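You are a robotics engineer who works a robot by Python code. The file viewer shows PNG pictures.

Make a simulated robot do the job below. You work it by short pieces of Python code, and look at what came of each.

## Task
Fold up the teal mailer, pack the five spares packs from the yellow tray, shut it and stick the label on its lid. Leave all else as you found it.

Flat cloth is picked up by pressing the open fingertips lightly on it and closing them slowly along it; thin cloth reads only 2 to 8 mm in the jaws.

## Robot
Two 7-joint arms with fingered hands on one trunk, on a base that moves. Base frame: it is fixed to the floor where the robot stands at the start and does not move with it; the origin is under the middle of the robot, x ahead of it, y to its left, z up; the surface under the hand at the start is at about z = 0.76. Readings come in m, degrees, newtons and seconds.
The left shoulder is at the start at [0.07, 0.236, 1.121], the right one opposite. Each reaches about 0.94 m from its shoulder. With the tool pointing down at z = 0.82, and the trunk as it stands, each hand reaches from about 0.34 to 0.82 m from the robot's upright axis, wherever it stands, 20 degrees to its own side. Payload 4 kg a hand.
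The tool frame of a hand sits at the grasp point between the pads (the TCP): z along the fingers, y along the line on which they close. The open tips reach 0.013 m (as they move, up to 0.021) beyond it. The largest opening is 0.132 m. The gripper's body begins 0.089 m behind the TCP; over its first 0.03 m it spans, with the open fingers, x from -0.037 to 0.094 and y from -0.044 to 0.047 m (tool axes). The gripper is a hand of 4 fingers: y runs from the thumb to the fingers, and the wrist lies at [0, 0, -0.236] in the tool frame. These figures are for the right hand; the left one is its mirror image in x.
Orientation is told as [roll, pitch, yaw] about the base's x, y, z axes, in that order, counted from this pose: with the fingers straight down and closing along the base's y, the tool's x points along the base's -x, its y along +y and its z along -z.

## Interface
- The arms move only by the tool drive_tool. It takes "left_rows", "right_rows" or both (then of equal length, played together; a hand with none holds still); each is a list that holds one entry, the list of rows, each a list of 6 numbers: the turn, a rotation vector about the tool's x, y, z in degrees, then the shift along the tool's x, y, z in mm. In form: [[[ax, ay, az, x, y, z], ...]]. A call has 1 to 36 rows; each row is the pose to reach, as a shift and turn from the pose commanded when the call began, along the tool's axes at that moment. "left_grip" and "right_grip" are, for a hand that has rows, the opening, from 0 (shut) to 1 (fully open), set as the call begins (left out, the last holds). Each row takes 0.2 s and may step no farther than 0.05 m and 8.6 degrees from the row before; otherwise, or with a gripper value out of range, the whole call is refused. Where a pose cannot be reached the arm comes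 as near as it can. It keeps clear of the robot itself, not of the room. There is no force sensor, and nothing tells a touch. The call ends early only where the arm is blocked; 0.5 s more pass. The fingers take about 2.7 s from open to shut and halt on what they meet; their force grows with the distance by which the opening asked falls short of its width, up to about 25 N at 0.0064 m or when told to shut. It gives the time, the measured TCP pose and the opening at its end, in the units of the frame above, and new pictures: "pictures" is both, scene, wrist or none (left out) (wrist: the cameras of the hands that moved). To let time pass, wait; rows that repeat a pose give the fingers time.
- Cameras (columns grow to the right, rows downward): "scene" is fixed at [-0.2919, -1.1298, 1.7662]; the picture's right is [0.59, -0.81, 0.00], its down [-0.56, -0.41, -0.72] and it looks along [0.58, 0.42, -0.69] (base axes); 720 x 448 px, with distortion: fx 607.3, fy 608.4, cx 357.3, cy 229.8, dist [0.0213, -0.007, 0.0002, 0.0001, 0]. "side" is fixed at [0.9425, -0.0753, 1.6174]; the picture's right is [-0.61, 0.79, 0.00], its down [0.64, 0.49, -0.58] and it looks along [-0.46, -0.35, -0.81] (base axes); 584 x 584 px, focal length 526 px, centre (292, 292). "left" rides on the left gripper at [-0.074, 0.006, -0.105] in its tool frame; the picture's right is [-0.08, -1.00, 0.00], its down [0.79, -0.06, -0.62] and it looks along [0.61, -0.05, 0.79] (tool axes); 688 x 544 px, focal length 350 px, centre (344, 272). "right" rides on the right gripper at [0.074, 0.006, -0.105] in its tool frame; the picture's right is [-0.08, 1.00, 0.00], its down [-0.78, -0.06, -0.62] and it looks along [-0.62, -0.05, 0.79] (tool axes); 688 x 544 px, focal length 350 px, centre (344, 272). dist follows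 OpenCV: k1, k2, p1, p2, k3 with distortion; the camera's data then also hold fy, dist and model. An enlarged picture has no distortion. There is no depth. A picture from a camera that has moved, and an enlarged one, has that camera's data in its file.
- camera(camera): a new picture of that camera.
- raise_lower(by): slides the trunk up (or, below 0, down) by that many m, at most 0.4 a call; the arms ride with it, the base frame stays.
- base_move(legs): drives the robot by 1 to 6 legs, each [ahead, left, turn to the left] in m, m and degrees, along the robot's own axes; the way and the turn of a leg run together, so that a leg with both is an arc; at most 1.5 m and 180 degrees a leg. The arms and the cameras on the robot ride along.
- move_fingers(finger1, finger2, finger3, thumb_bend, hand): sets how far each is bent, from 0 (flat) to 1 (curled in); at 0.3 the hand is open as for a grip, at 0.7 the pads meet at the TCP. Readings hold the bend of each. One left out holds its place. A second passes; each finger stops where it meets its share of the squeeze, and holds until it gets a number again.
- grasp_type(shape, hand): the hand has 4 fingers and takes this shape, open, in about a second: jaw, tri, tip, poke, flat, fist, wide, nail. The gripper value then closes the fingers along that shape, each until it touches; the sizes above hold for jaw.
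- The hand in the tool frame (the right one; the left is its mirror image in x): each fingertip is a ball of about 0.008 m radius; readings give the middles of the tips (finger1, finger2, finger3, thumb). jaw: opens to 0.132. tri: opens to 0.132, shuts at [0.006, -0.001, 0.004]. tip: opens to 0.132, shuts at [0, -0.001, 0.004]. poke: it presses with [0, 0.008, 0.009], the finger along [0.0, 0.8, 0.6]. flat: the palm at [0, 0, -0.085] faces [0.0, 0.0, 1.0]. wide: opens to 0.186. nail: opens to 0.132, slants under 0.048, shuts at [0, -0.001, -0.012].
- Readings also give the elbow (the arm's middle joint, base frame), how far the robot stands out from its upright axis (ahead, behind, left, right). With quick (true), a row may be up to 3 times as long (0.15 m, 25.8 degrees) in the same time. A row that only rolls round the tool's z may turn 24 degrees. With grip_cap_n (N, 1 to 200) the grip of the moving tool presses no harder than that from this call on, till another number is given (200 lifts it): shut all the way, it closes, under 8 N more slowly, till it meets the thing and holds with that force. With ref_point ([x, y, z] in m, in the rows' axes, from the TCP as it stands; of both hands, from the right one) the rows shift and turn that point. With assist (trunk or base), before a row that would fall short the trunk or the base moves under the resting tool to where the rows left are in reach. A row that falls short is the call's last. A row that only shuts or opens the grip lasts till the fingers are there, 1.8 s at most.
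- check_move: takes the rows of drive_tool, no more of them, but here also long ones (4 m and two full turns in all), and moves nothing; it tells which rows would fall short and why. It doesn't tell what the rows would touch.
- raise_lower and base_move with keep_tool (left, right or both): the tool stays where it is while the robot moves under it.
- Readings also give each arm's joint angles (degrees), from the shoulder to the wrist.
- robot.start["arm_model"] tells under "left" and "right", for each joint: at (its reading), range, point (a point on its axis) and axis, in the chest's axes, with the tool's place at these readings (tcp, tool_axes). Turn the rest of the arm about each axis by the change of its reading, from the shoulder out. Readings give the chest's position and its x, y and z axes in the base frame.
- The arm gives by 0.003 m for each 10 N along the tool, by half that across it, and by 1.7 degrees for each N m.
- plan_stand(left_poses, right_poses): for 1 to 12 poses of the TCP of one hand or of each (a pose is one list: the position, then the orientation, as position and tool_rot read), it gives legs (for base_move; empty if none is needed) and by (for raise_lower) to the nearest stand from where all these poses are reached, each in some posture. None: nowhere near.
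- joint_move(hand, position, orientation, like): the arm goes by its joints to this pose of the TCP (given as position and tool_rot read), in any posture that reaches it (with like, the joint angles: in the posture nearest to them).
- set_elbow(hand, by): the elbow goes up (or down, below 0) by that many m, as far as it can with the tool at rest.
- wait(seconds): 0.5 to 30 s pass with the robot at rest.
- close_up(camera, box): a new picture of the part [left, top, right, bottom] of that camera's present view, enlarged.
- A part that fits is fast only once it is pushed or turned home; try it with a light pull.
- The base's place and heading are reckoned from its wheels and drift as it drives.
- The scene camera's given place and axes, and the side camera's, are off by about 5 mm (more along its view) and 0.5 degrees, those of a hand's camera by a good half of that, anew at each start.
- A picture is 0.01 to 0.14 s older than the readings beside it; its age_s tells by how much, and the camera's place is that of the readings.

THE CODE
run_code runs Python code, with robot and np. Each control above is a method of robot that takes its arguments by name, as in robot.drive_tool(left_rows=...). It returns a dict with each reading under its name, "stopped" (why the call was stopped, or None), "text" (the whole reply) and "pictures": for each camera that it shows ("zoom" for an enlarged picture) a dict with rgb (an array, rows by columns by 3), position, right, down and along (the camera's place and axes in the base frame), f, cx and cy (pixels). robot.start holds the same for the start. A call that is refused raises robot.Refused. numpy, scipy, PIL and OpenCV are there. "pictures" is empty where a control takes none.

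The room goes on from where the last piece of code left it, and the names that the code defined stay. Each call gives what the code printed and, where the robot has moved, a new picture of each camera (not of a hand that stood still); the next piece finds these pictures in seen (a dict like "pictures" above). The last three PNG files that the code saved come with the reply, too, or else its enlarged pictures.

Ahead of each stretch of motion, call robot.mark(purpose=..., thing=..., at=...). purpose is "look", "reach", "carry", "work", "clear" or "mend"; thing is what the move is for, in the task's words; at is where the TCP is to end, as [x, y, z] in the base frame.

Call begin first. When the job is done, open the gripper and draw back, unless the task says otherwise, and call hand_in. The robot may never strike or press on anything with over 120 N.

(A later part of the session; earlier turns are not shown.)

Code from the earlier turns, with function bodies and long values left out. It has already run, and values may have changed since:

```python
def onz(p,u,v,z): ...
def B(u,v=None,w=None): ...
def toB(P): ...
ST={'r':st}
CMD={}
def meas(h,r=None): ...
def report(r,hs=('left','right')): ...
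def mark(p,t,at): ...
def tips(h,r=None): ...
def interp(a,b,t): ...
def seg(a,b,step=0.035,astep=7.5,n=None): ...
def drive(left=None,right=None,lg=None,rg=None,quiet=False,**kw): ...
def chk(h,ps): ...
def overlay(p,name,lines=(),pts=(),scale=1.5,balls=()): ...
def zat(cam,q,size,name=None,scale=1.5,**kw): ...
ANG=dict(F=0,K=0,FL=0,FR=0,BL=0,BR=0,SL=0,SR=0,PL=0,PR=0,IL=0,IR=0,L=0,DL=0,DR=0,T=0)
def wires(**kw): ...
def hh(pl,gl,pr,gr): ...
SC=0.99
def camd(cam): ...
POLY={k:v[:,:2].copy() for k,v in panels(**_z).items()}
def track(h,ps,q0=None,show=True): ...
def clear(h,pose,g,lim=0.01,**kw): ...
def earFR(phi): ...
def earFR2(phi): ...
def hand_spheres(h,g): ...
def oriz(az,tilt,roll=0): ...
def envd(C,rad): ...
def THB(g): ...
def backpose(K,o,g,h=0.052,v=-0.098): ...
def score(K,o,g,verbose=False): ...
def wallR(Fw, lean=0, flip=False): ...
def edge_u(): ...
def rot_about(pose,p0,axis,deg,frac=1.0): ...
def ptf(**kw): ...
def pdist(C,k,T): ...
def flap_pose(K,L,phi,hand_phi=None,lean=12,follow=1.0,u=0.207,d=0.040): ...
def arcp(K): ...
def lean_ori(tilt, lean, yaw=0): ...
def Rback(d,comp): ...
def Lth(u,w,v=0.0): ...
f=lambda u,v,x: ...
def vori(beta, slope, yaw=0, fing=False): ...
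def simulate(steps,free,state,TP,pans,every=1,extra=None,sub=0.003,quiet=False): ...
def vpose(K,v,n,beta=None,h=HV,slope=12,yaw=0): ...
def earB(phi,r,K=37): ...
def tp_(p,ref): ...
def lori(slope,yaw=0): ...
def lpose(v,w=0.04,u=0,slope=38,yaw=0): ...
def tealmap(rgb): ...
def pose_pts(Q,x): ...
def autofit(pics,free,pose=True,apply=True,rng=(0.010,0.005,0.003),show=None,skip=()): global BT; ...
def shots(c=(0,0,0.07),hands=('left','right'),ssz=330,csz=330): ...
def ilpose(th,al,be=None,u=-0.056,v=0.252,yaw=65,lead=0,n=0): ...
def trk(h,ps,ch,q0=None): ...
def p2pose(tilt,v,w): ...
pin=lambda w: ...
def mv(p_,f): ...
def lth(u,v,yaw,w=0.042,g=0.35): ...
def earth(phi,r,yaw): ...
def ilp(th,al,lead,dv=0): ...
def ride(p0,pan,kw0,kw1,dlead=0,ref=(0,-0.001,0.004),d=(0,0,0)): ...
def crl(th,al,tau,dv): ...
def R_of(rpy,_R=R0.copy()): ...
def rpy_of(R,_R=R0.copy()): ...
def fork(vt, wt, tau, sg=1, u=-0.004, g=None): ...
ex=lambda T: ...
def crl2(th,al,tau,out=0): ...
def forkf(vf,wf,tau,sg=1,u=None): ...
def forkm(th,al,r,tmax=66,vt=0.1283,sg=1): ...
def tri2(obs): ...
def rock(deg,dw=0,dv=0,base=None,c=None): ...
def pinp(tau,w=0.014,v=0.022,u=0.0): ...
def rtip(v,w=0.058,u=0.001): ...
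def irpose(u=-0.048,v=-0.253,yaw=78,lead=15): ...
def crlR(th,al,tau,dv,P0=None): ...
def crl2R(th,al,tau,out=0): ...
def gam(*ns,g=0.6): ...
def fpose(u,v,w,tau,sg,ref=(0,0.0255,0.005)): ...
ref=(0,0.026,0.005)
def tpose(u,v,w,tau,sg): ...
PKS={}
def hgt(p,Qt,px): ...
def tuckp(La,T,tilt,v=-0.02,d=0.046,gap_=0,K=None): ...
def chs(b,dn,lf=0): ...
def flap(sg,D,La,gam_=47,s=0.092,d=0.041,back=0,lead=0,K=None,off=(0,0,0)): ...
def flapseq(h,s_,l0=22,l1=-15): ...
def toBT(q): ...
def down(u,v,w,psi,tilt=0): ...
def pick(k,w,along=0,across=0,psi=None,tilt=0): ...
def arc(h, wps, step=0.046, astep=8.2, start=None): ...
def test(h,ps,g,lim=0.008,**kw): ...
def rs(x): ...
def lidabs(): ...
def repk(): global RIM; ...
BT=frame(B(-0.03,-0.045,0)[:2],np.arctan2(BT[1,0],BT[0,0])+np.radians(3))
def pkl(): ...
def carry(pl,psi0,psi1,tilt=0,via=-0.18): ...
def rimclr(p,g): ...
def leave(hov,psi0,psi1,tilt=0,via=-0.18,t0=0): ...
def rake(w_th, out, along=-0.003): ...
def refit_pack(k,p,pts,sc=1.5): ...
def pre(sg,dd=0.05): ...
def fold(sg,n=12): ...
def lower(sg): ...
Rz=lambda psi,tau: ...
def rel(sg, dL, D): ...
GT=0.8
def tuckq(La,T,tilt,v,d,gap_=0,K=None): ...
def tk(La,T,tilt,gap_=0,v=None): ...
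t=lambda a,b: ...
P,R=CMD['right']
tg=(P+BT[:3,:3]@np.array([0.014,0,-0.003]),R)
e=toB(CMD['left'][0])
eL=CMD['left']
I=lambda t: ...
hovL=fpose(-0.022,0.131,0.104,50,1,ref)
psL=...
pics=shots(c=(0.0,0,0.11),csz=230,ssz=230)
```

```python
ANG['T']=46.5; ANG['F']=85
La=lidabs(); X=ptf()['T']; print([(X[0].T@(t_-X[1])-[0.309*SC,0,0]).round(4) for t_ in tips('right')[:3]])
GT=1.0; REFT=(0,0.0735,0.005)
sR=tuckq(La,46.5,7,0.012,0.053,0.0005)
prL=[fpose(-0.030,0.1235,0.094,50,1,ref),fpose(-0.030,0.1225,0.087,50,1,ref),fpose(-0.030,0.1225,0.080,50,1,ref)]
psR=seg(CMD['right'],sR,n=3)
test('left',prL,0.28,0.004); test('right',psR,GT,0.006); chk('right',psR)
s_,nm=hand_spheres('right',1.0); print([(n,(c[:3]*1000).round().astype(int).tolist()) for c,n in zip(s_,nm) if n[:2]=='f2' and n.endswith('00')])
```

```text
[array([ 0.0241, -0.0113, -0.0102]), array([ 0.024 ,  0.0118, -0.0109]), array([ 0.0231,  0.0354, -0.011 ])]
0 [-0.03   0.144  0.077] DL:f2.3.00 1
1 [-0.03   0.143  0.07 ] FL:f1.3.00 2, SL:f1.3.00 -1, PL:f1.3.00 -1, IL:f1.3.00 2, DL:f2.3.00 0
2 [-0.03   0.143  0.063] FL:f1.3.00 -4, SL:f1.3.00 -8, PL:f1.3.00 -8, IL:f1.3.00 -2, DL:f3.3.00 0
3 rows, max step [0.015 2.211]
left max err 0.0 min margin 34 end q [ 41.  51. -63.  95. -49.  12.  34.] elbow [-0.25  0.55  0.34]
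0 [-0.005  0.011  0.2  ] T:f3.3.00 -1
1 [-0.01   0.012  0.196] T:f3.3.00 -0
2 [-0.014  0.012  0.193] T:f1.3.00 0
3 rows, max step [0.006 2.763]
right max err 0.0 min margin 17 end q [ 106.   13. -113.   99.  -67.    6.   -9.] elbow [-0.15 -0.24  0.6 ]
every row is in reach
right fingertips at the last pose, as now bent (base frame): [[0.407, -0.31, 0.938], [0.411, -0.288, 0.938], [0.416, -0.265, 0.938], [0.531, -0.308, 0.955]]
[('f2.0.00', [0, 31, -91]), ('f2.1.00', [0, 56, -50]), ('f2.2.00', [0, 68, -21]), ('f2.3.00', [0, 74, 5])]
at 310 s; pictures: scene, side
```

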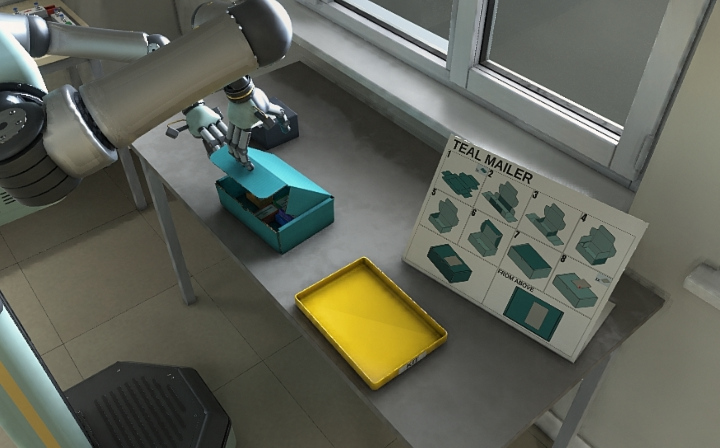

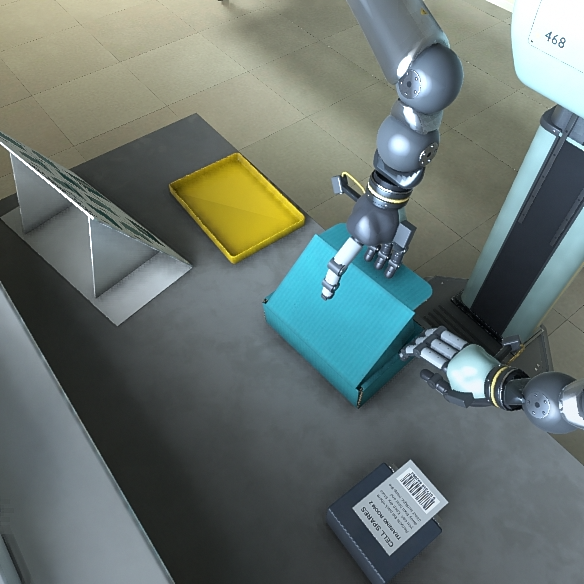

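```python
prL=[fpose(-0.030,0.123,0.094,50,1,ref),fpose(-0.030,0.1215,0.087,50,1,ref),fpose(-0.030,0.1215,0.080,50,1,ref)]
sR=tuckq(La,46.5,7,0.012,0.052,0.0008); psR=seg(CMD['right'],sR,n=3)
mark('work','teal mailer: hold the box and take the tuck flap near its edge',sR[0])
drive(left=prL,right=psR,rg=1.0)
print(tips('right').round(4),tips('left').round(4))
pics=shots(c=(0.0,0,0.11),csz=230,ssz=230)
autofit(pics,['K','L','T'],skip=('FR','BR','FL','BL','DR','DL')); repk(); print(lidabs())
X=ptf()['T']; print([(X[0].T@(t_-X[1])-[0.309*SC,0,0]).round(4) for t_ in tips('right')[:3]])
overlay(pics[0],'a.png',lines=wires(),scale=2); overlay(pics[2],'c.png',lines=wires())
```

```text
left B=[-0.0294  0.1435  0.0675] w=0.0370 q=[ 39  52 -61  96 -49  12  33] err(mm)=[0.6 1.5 4.2] 0.7deg
right B=[-0.0123  0.0134  0.1926] w=0.1314 q=[ 106   12 -113  100  -67    6   -9] err(mm)=[ 0.9  1.4 -0.7] 0.1deg
[[-0.0852 -0.0099  0.1788]
 [-0.0854  0.0136  0.1794]
 [-0.0847  0.0365  0.1787]
 [ 0.063   0.014   0.1976]] [[-0.052   0.1208  0.0857]
 [-0.0298  0.1232  0.0848]
 [-0.0053  0.1206  0.0861]
 [-0.0301  0.1591  0.0449]]
shift [-1.2  0.2 -0.2] {'K': 84.6, 'L': 57.5, 'T': 36.5} n [201, 150, 141, 75] med err [1.1, 1.7, 1.1, 1.0]
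52.09966612172502
[array([ 0.0491, -0.0104, -0.0054]), array([ 0.0495,  0.0131, -0.0061]), array([ 0.0489,  0.036 , -0.0053])]
at 312 s; pictures: scene, right, left, side, a.png, c.png
```

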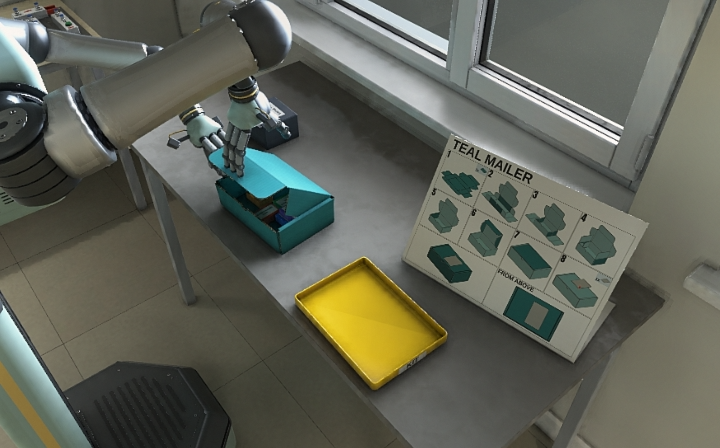

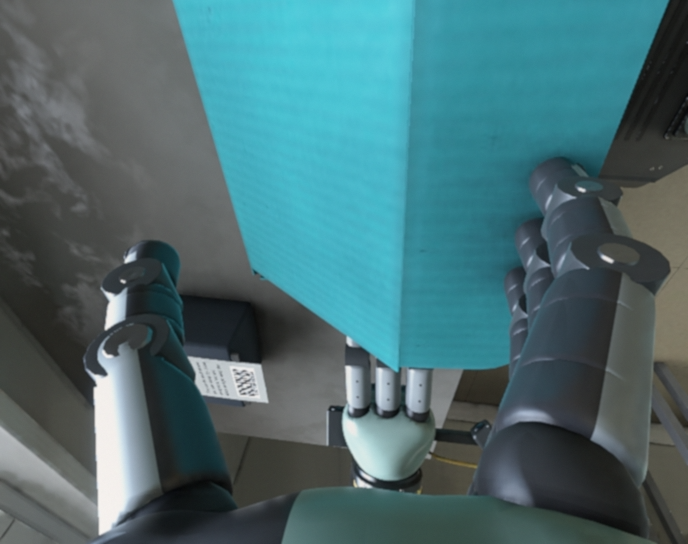

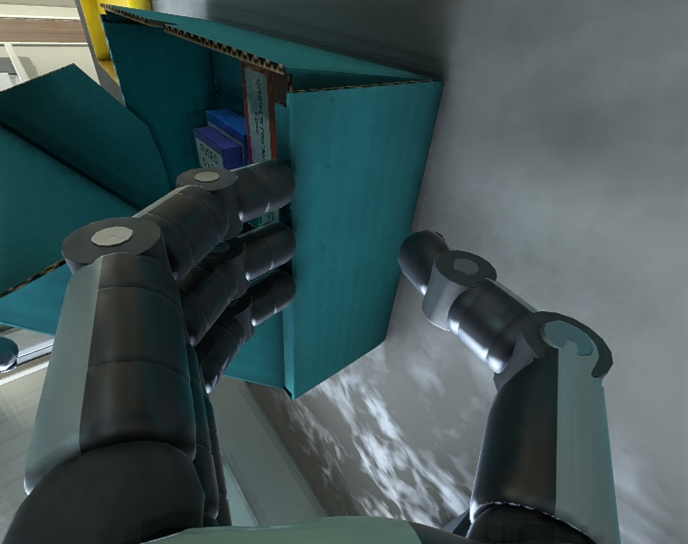

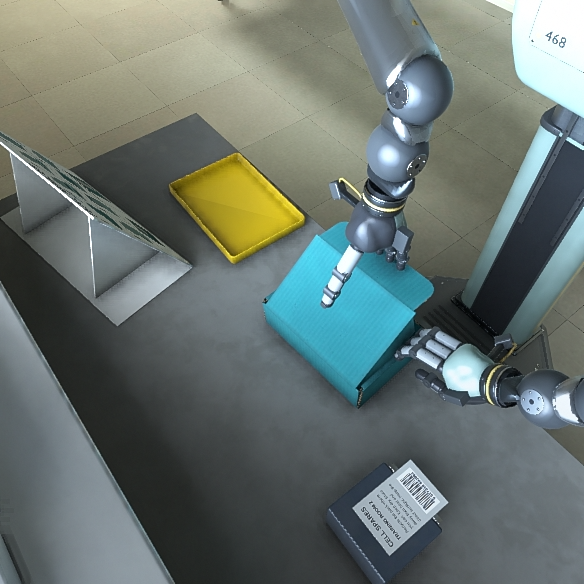

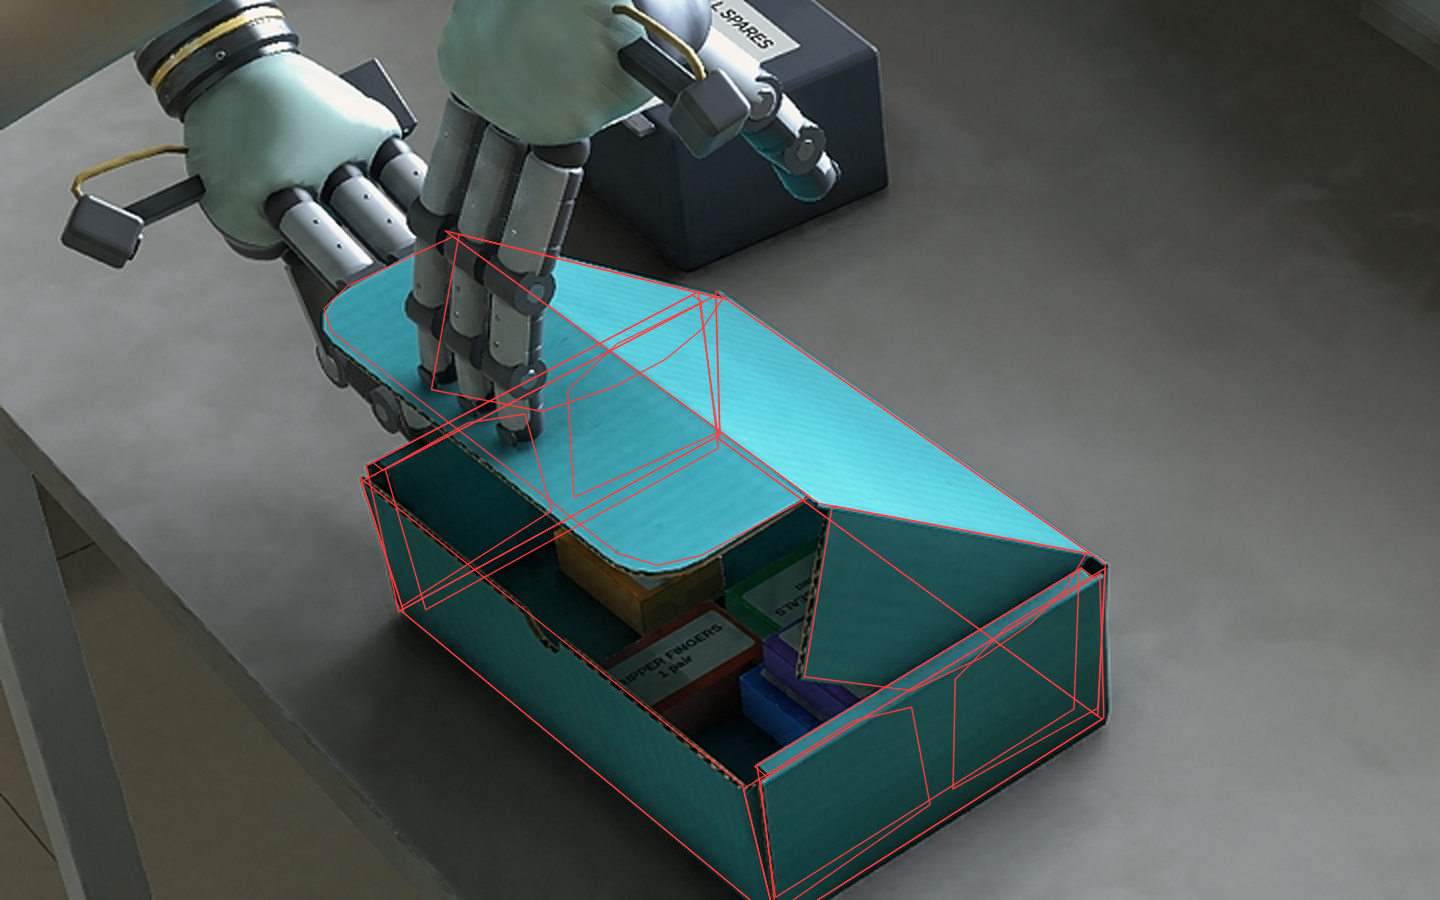

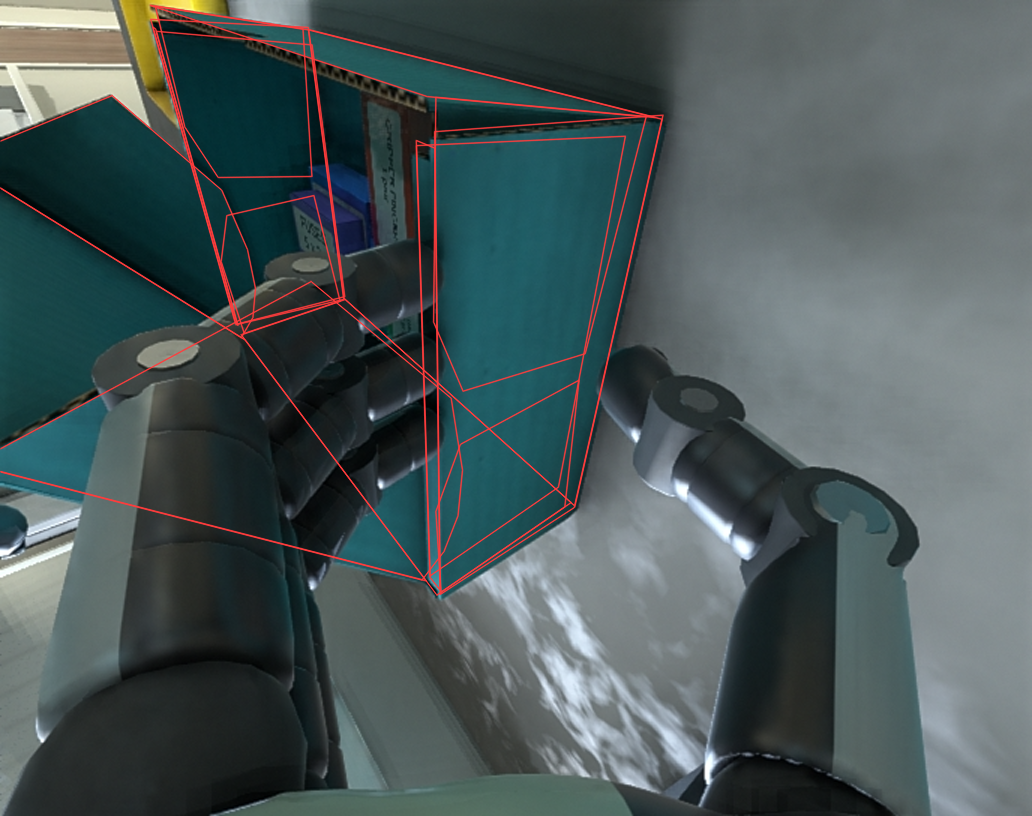

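```python
import inspect
print(POLY.keys())
p=zat('scene',(0,0,0.11),260,'a.png',scale=1.5,lines=wires())
p=zat('side',(0,0,0.11),330,'b.png',scale=1.5)
p=camd('left'); overlay(p,'c.png',scale=1.3)
```

```text
dict_keys(['floor', 'F', 'K', 'L', 'T', 'FL', 'BL', 'SL', 'PL', 'IL', 'DL', 'FR', 'BR', 'SR', 'PR', 'IR', 'DR'])
at 312 s; pictures: a.png, b.png, c.png
```

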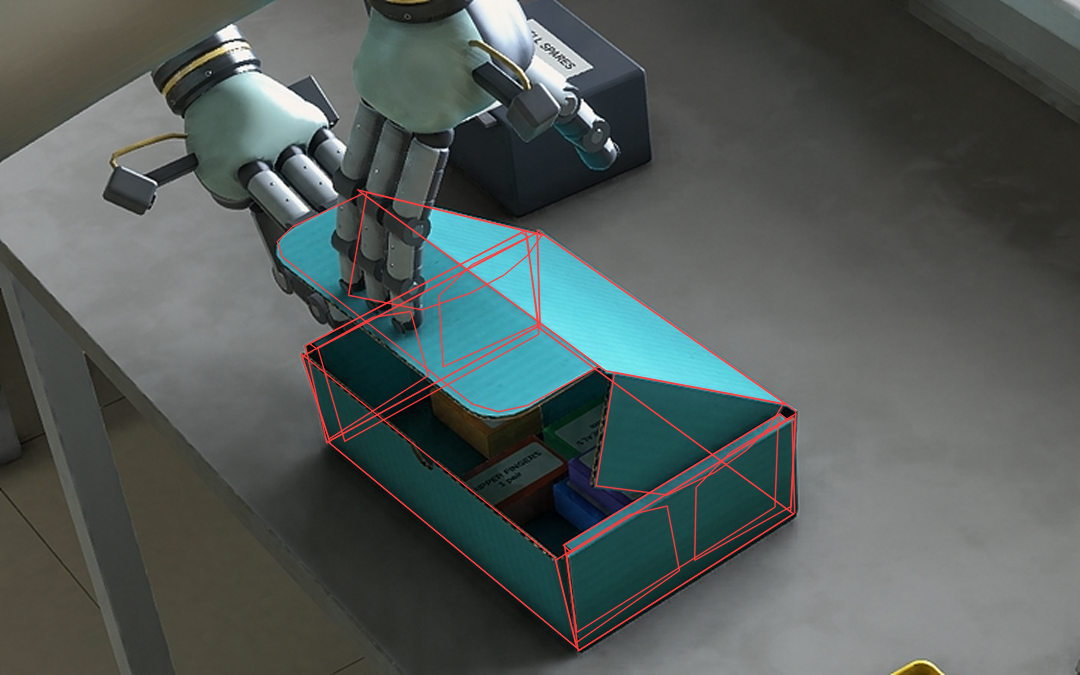

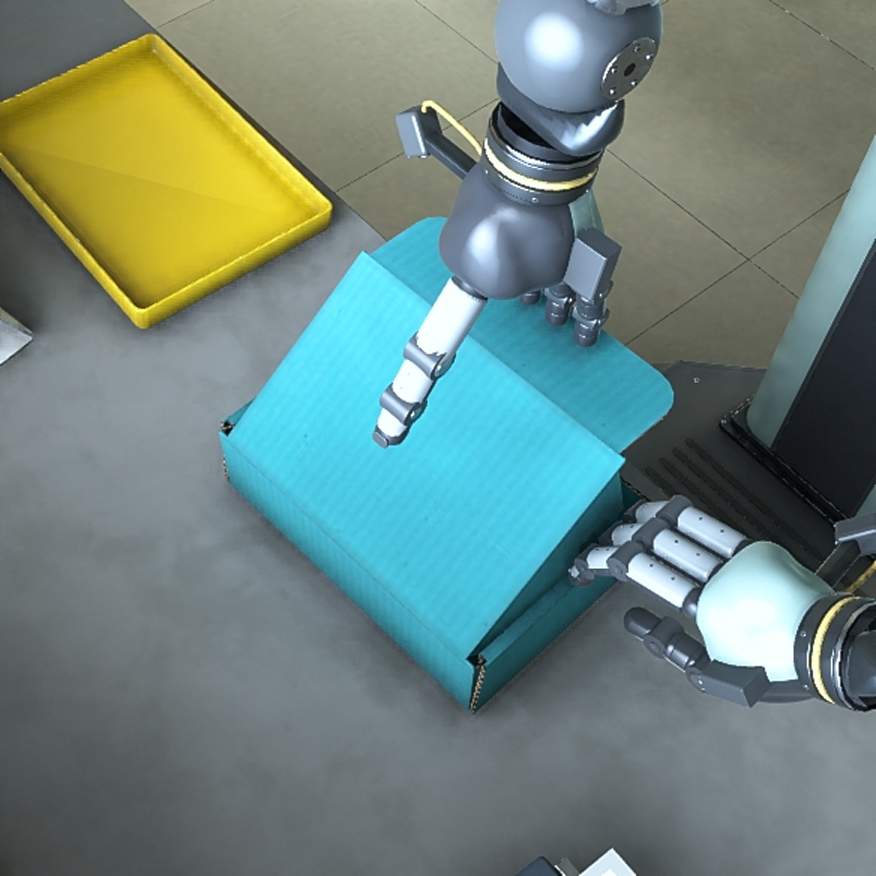

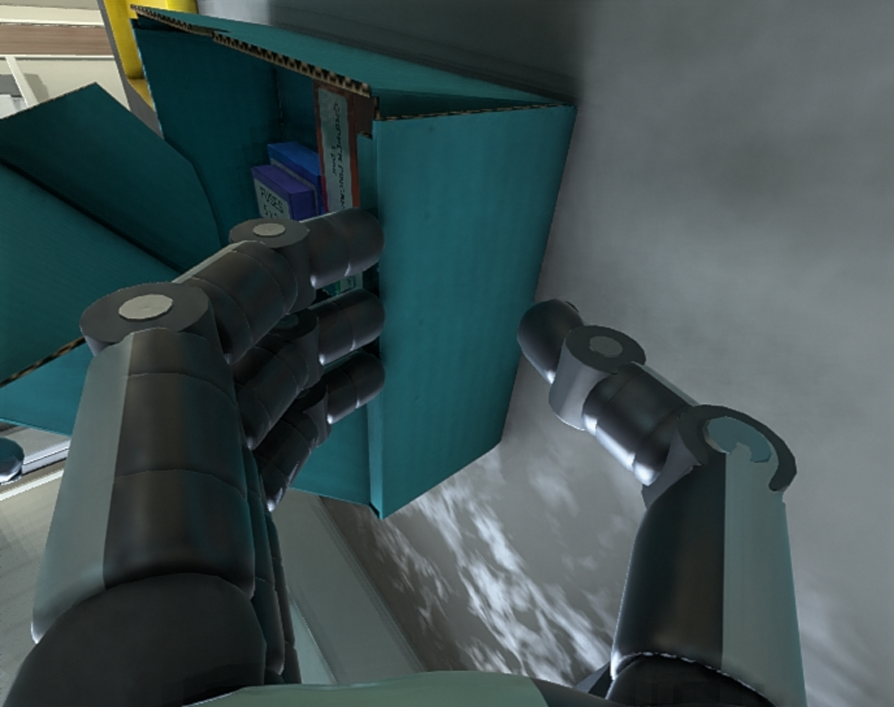

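```python
report(ST['r'])
print(tips('right'),tips('left'))
def tipof(p): return toB(p[0]+p[1]@np.array(REFT))
print('cmd tip',tipof(CMD['right']), 'meas tip', tipof(meas('right')))
plan=[(51.5,41,7,0.050),(51,50,8,0.049),(50,58,10,0.048),(50,66,12,0.047),(50,76,15,0.046),(51,86,19,0.045),(53,95,22,0.044),(57,101,25,0.043),(63,102,25,0.042),(68,101,25,0.042),(72,100,25,0.042)]
for La,T,ti,d in plan:
    p=tuckq(La,T,ti,0.012,d)
    X=ptf(L=La+90-ANG['K'],T=T)['T']; tip=X[0]@np.array([0.375*SC,0,0])+X[1]
    print(La,T,ti,d,tipof(p).round(4),'tucktip',tip.round(4),'|',clear('right',p,1.0,0.006,L=La+90-ANG['K'],T=T))
track('right',[tuckq(La,T,ti,0.012,d) for La,T,ti,d in plan])
print(POLY['T'])
```

```text
left B=[-0.0287  0.1432  0.0675] w=0.0370 q=[ 39  52 -61  96 -49  12  33] err(mm)=[0.6 1.5 4.2] 0.7deg
right B=[-0.0111  0.0131  0.1926] w=0.1314 q=[ 106   12 -113  100  -67    6   -9] err(mm)=[ 0.9  1.4 -0.7] 0.1deg
[[-0.0839 -0.0104  0.1788]
 [-0.0843  0.0131  0.1794]
 [-0.0837  0.036   0.1787]
 [ 0.0641  0.014   0.1976]] [[-0.0512  0.1204  0.0857]
 [-0.029   0.1228  0.0848]
 [-0.0045  0.1203  0.0861]
 [-0.0294  0.1588  0.0449]]
cmd tip [-0.0844  0.0115  0.1794] meas tip [-0.0835  0.0129  0.1788]
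51.5 41 7 0.05 [-0.0843  0.012   0.1806] tucktip [-0.0992  0.      0.1706] | T:f1.3.00 -0
51 50 8 0.049 [-0.083   0.012   0.1743] tucktip [-0.0972  0.      0.162 ] | T:f2.3.00 0
50 58 10 0.048 [-0.0799  0.012   0.1706] tucktip [-0.0935  0.      0.1564] | T:f1.3.00 0
50 66 12 0.047 [-0.0777  0.012   0.1643] tucktip [-0.0901  0.      0.1479] | T:f1.3.00 0
50 76 15 0.046 [-0.0741  0.012   0.1571] tucktip [-0.0843  0.      0.1382] | T:f1.3.00 0
51 86 19 0.045 [-0.0706  0.012   0.1479] tucktip [-0.0777  0.      0.1267] | T:f1.3.00 0
53 95 22 0.044 [-0.0676  0.012   0.1379] tucktip [-0.071   0.      0.1149] | T:f1.3.00 0
57 101 25 0.043 [-0.0673  0.012   0.1251] tucktip [-0.067   0.      0.1009] | T:f2.3.00 0
63 102 25 0.042 [-0.0704  0.012   0.1094] tucktip [-0.0675  0.      0.0845] | T:f2.3.00 0
68 101 25 0.042 [-0.0733  0.012   0.096 ] tucktip [-0.0686  0.      0.0713] | T:f2.3.00 0
72 100 25 0.042 [-0.0748  0.012   0.0851] tucktip [-0.0689  0.      0.0606] | F:f1.3.00 3, T:f2.3.00 0
right max err 0.0 min margin 17 end q [  94.   14. -114.  108.  -65.  -28.   -3.] elbow [-0.14 -0.24  0.53]
[[ 0.309 -0.106]
 [ 0.356 -0.106]
 [ 0.37  -0.1  ]
 [ 0.376 -0.086]
 [ 0.376  0.086]
 [ 0.37   0.1  ]
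 [ 0.356  0.106]
 [ 0.309  0.106]]
at 312 s; pictures: none, as the robot has not moved
```

```python
ls=[[(u,-0.11,w),(u,0.11,w)] for u,w in ((-0.08,0.035),(-0.07,0.035),(-0.06,0.035))]
p1=zat('left',(-0.05,0.0,0.04),300,'a.png',scale=1.5,lines=ls)
p2=zat('scene',(-0.03,0.0,0.05),120,'b.png',scale=1.5,lines=ls)
p3=camd('right'); overlay(p3,'c.png',scale=1.4,lines=ls)
gam('a.png','b.png','c.png')
print({k:{kk:(np.round(vv,3) if not isinstance(vv,str) else vv) for kk,vv in v.items() if kk not in('Q0','Qb')} for k,v in PKS.items()})
```

```text
{'blue': {'c': array([-0.001, -0.366,  0.027]), 'L': np.float64(0.069), 'W': np.float64(0.044), 'an': np.float64(-71.561), 'Q': array([[ 0.009, -0.327,  0.027],
       [ 0.03 , -0.392,  0.027],
       [-0.011, -0.407,  0.027],
       [-0.034, -0.341,  0.027]]), 'cb': array([-0.107, -0.31 ,  0.026]), 'ab': np.float64(-77.257), 'C0': array([ 0.323, -0.599,  0.783]), 'a0': np.float64(-87.12)}, 'orange': {'c': array([ 0.099, -0.36 ,  0.027]), 'L': np.float64(0.058), 'W': np.float64(0.039), 'an': np.float64(47.307), 'Q': array([[ 0.103, -0.325,  0.028],
       [ 0.133, -0.352,  0.027],
       [ 0.094, -0.394,  0.027],
       [ 0.064, -0.368,  0.028]]), 'cb': array([-0.006, -0.314,  0.026]), 'ab': np.float64(41.612), 'C0': array([ 0.421, -0.619,  0.783]), 'a0': np.float64(31.748)}, 'red': {'c': array([ 0.016, -0.451,  0.027]), 'L': np.float64(0.067), 'W': np.float64(0.039), 'an': np.float64(9.746), 'Q': array([[ 0.045, -0.426,  0.028],
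       [ 0.052, -0.465,  0.027],
       [-0.014, -0.476,  0.027],
       [-0.021, -0.438,  0.027]]), 'cb': array([-0.098, -0.396,  0.026]), 'ab': np.float64(4.05), 'C0': array([ 0.317, -0.685,  0.783]), 'a0': np.float64(-5.813)}, 'green': {'c': array([ 0.092, -0.532,  0.023]), 'L': np.float64(0.06), 'W': np.float64(0.044), 'an': np.float64(-9.992), 'Q': array([[ 0.126, -0.516,  0.023],
       [ 0.118, -0.559,  0.024],
       [ 0.059, -0.549,  0.023],
       [ 0.067, -0.505,  0.023]]), 'cb': array([-0.03 , -0.484,  0.022]), 'ab': np.float64(-15.687), 'C0': array([ 0.369, -0.784,  0.779]), 'a0': np.float64(-25.551)}, 'purple': {'c': array([-0.017, -0.534,  0.024]), 'L': np.float64(0.055), 'W': np.float64(0.034), 'an': np.float64(85.748), 'Q': array([[ 0.001, -0.508,  0.023],
       [-0.003, -0.563,  0.024],
       [-0.036, -0.56 ,  0.024],
       [-0.032, -0.505,  0.023]]), 'cb': array([-0.139, -0.475,  0.022]), 'ab': np.float64(80.053), 'C0': array([ 0.263, -0.756,  0.779]), 'a0': np.float64(70.19)}}
at 312 s; pictures: a.png, b.png, c.png
```

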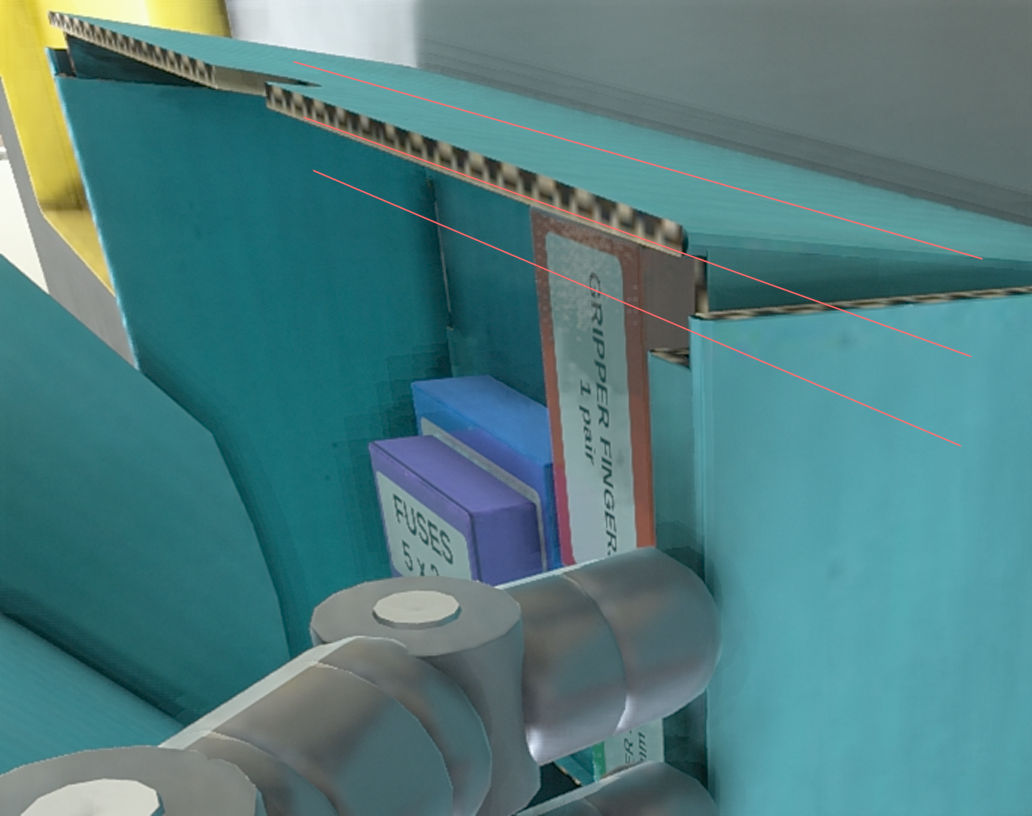

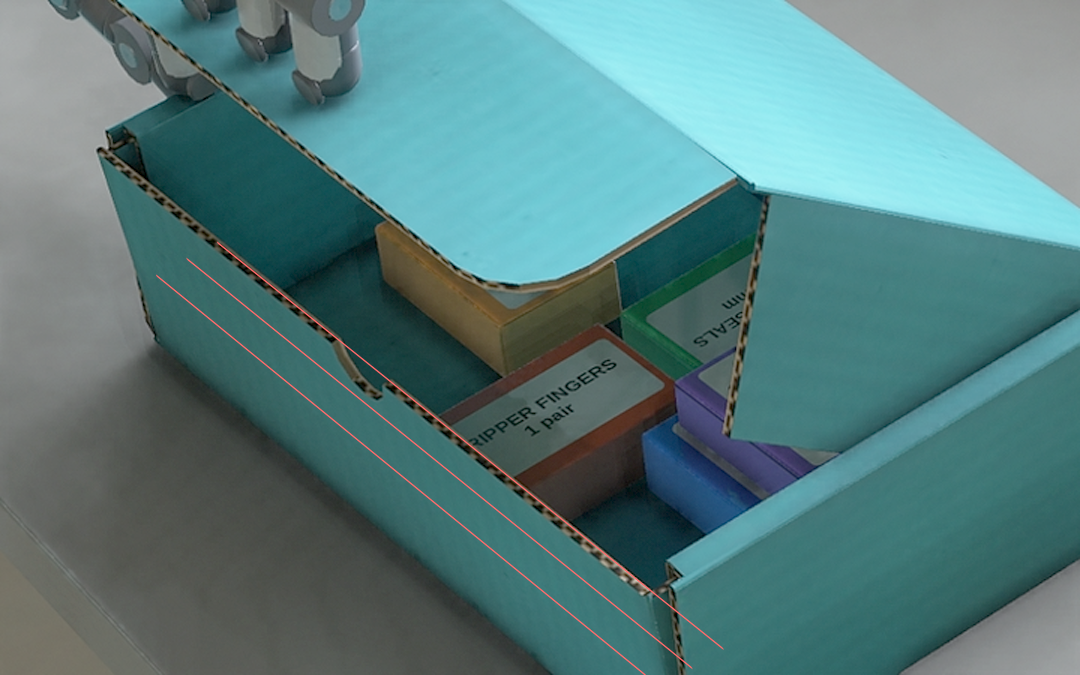

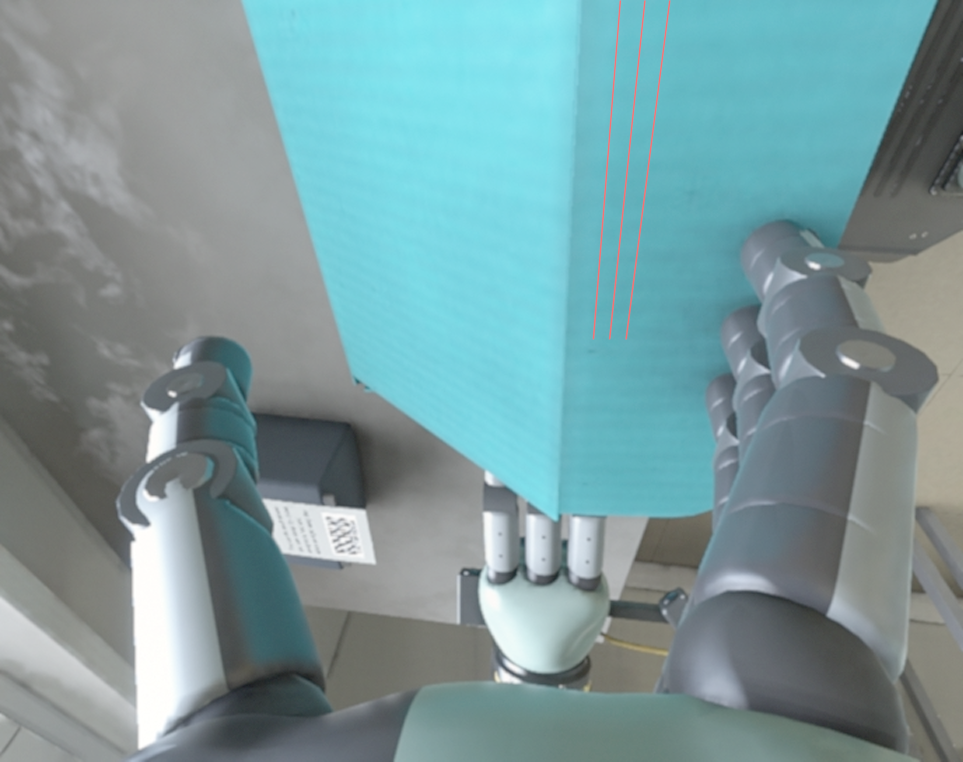

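```python
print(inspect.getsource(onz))
for w in (0.027,0.029,0.031):
    print(w,[toB(onz(p2,np.array(px)/1.5,0.757+w)).round(4) for px in ((598,323),(677,385))], [toB(onz(p1,np.array(px)/1.5,0.757+w)).round(4) for px in ((532,210),(547,235),(617,258),(641,240))])
p4=zat('left',(-0.068,0.0,0.03),116,'a.png',scale=1.5); gam('a.png')
```

```text
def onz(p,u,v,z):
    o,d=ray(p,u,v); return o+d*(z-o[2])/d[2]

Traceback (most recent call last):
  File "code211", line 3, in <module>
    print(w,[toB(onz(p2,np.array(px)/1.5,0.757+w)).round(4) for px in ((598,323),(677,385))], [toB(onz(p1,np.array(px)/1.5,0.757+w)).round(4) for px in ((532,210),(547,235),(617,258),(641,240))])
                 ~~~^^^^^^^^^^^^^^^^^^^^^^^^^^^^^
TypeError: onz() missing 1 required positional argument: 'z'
at 312 s; pictures: none, as the robot has not moved
```

```python
for w in (0.027,0.029,0.031):
    print(w,[toB(onz(p2,*(np.array(px)/1.5),0.757+w)).round(4) for px in ((598,323),(677,385))], [toB(onz(p1,*(np.array(px)/1.5),0.757+w)).round(4) for px in ((532,210),(547,235),(617,258),(641,240))])
p4=zat('left',(-0.068,0.0,0.03),116,'a.png',scale=1.5); gam('a.png')
```

```text
0.027 [array([-0.0005,  0.0191,  0.027 ]), array([-0.0008, -0.0156,  0.027 ])] [array([-0.0658, -0.0174,  0.027 ]), array([-0.0626, -0.0122,  0.027 ]), array([-0.0633,  0.0133,  0.027 ]), array([-0.0673,  0.0215,  0.027 ])]
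0.029 [array([-0.0018,  0.0171,  0.029 ]), array([-0.0021, -0.0175,  0.029 ])] [array([-0.0664, -0.0132,  0.029 ]), array([-0.0633, -0.0081,  0.029 ]), array([-0.064 ,  0.0169,  0.029 ]), array([-0.0679,  0.025 ,  0.029 ])]
0.031 [array([-0.003 ,  0.0152,  0.031 ]), array([-0.0033, -0.0194,  0.031 ])] [array([-0.0671, -0.0091,  0.031 ]), array([-0.064, -0.004,  0.031]), array([-0.0647,  0.0205,  0.031 ]), array([-0.0685,  0.0285,  0.031 ])]
at 312 s; pictures: a.png
```

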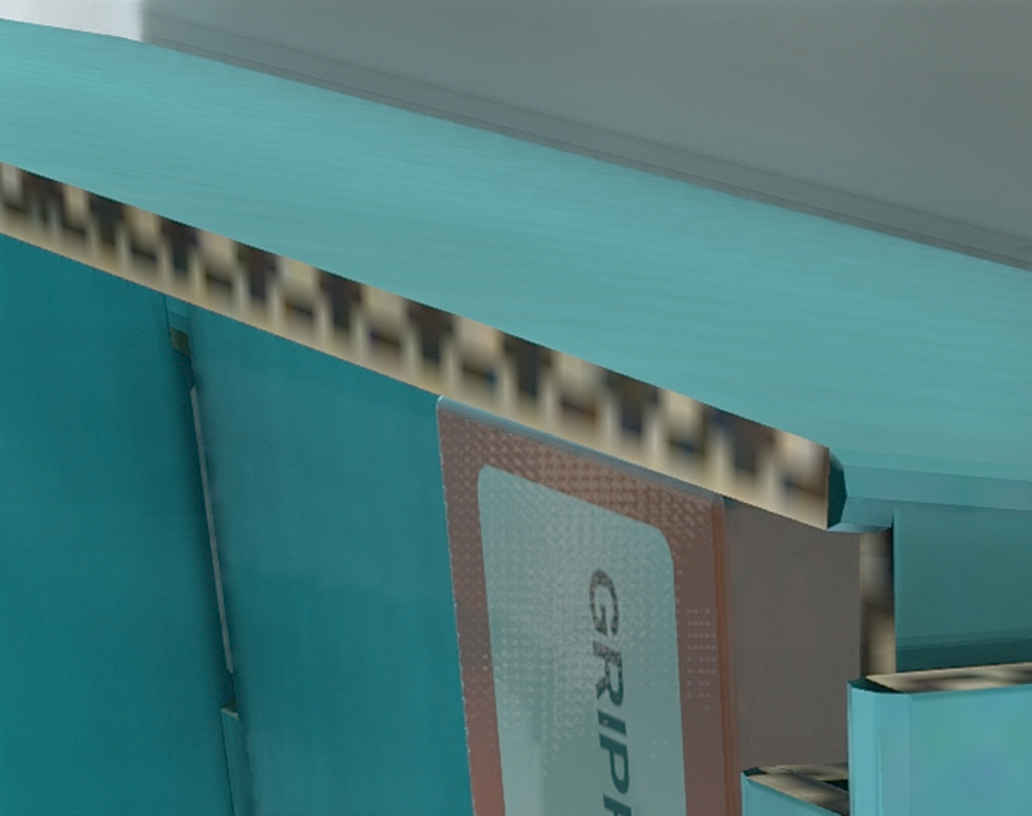

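```python
def tq(La,T,ti,d,lag=0.002):
    p=tuckq(La,T,ti,0.012,d); return (p[0]+BT[:3,:3]@np.array([np.sin(np.radians(La)),0,-np.cos(np.radians(La))])*lag,p[1])
ps=[tq(*a) for a in [(51,47,7.5,0.0495),(50.5,54,9,0.0485),(50,61,11,0.0475),(50,68,12.5,0.047)]]
mark('work','tuck flap of the teal mailer',ps[-1][0])
r=drive(right=ps)
report(r,('left',)); print(tips('right'))
ANG.update(L=50+90-ANG['K'],T=66)
pics=shots((0,0,0.1),csz=260)
autofit(pics,['L','T'],skip=('FR','BR','FL','BL','DR','DL'),rng=(0.015,0.008,0.004)); repk(); print(lidabs())
overlay(pics[0],'a.png',lines=wires(),balls=tips('right')); overlay(pics[3],'b.png',lines=wires(),scale=1.3)
```

```text
right B=[-0.0082  0.0111  0.1821] w=0.1319 q=[ 106   13 -115  103  -65   -1   -6] err(mm)=[-3.2 -0.9 -0.1] 0.7deg
left B=[-0.0284  0.1428  0.07  ] w=0.0369 q=[ 39  52 -60  96 -49  12  34] err(mm)=[0.9 1.1 6.7] 0.7deg
[[-0.0793 -0.0125  0.1619]
 [-0.081   0.0119  0.1625]
 [-0.0792  0.0343  0.1621]
 [ 0.0663  0.0116  0.1935]]
shift [ 0.4 -0.3 -0.1] {'L': 57.9, 'T': 57.0} n [206, 155, 141, 76] med err [1.3, 1.6, 1.5, 0.4]
52.42135761441159
at 314 s; pictures: scene, right, side, a.png, b.png
```

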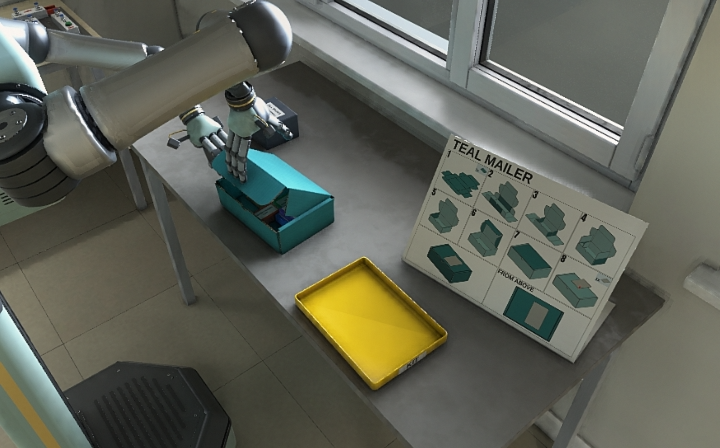

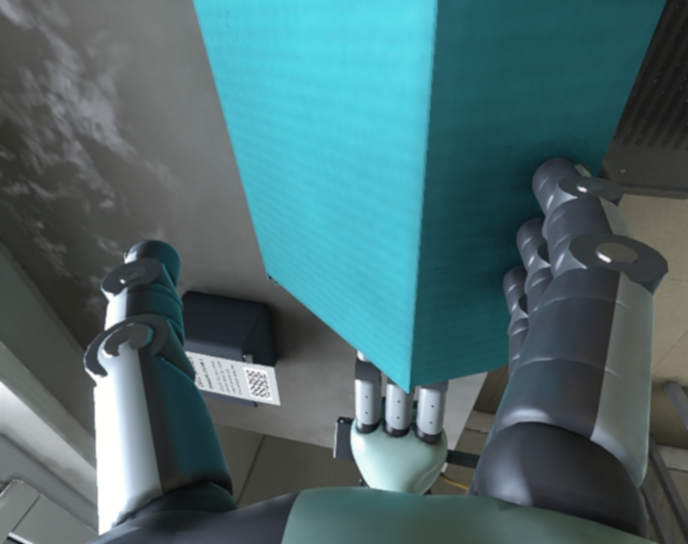

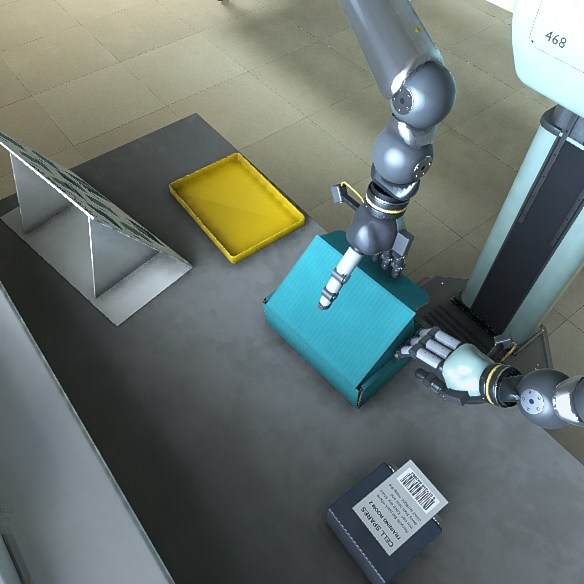

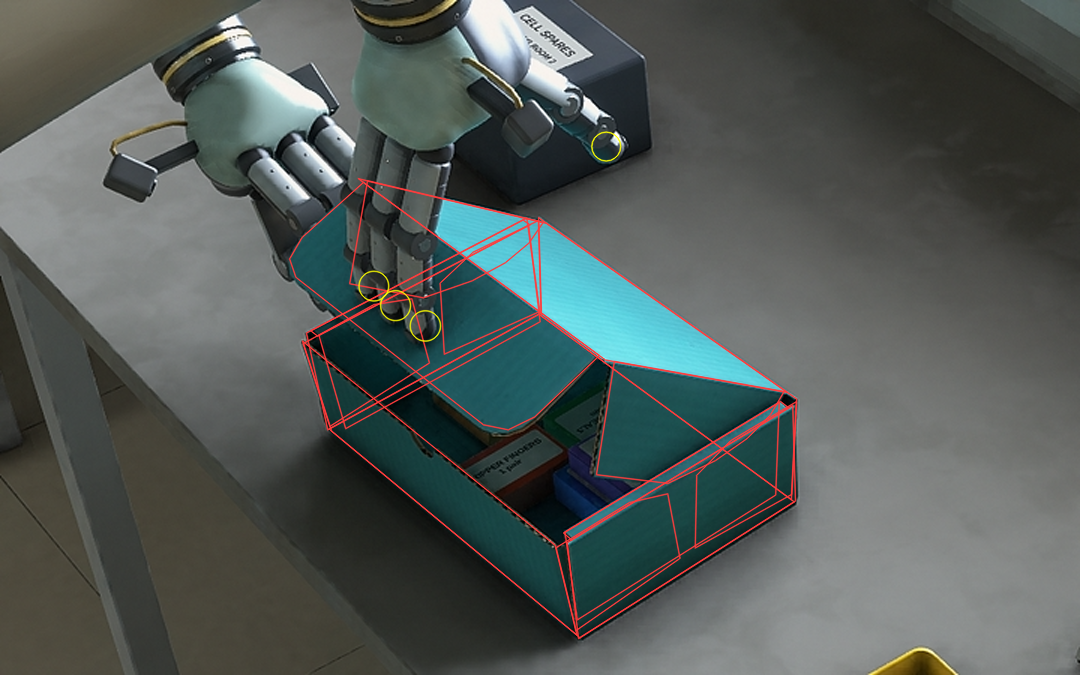

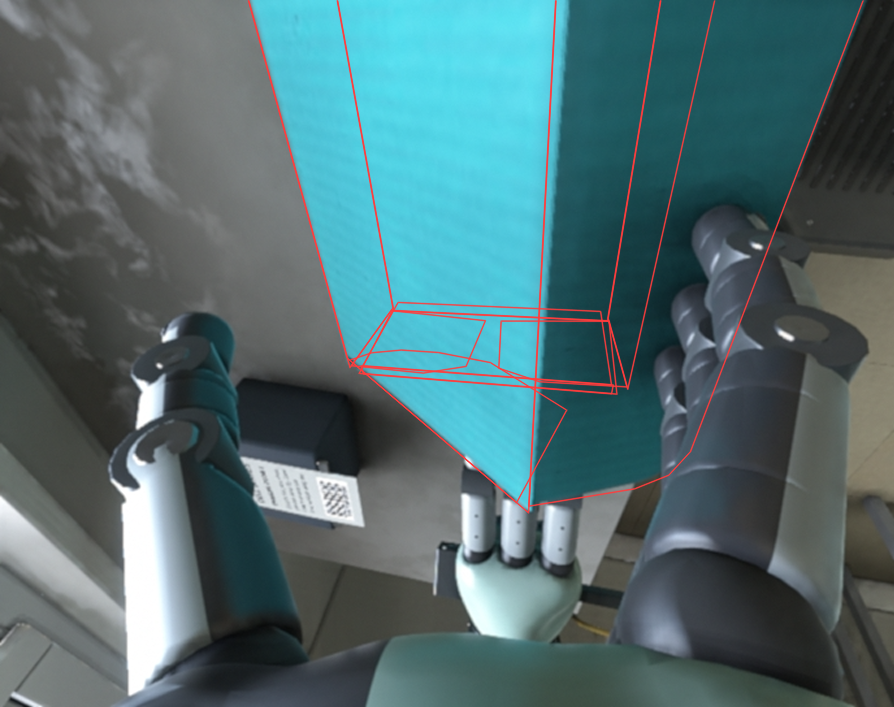

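```python
def tq(La,T,ti,d,lag=0.003):
    p=tuckq(La,T,ti,0.012,d); return (p[0]+BT[:3,:3]@np.array([lag,0,0]),p[1])
ps=[tq(*a) for a in [(51.5,70,14.5,0.044),(51.5,77,17,0.0435),(52,84,19.5,0.043),(53,91,22,0.0425),(54,96,23.5,0.042)]]
print([tipof(p).round(4) for p in [CMD['right']]+ps])
mark('work','tuck flap of the teal mailer',ps[-1][0])
r=drive(right=ps)
report(r,('left',)); print(tips('right'))
ANG.update(L=54+90-ANG['K'],T=90)
pics=shots((0,0,0.1),csz=260)
autofit(pics,['L','T'],skip=('FR','BR','FL','BL','DR','DL'),rng=(0.015,0.008,0.004)); repk(); print(lidabs())
overlay(pics[0],'a.png',lines=wires(),balls=tips('right')); overlay(pics[2],'b.png',lines=wires(),scale=1.3)
```

```text
[array([-0.0762,  0.0121,  0.1614]), array([-0.0733,  0.012 ,  0.1584]), array([-0.0708,  0.012 ,  0.1537]), array([-0.0683,  0.012 ,  0.1479]), array([-0.0659,  0.012 ,  0.1414]), array([-0.064 ,  0.012 ,  0.1364])]
right B=[0.0003 0.0105 0.1697] w=0.1318 q=[ 105   12 -117  109  -63  -16    0] err(mm)=[-1.1 -1.5 -0.6] 0.7deg
left B=[-0.0286  0.1437  0.0688] w=0.0375 q=[ 39  52 -60  96 -49  11  34] err(mm)=[1.5 1.8 5.5] 0.7deg
[[-0.0659 -0.0124  0.1365]
 [-0.066   0.0104  0.1362]
 [-0.0653  0.0337  0.1361]
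 [ 0.0713  0.0113  0.1951]]
shift [5.1 0.6 1.6] {'L': 60.6, 'T': 86.4} n [199, 161, 142, 76] med err [1.4, 1.5, 2.1, 0.1]
55.15351005690519
at 315 s; pictures: scene, right, side, a.png, b.png
```

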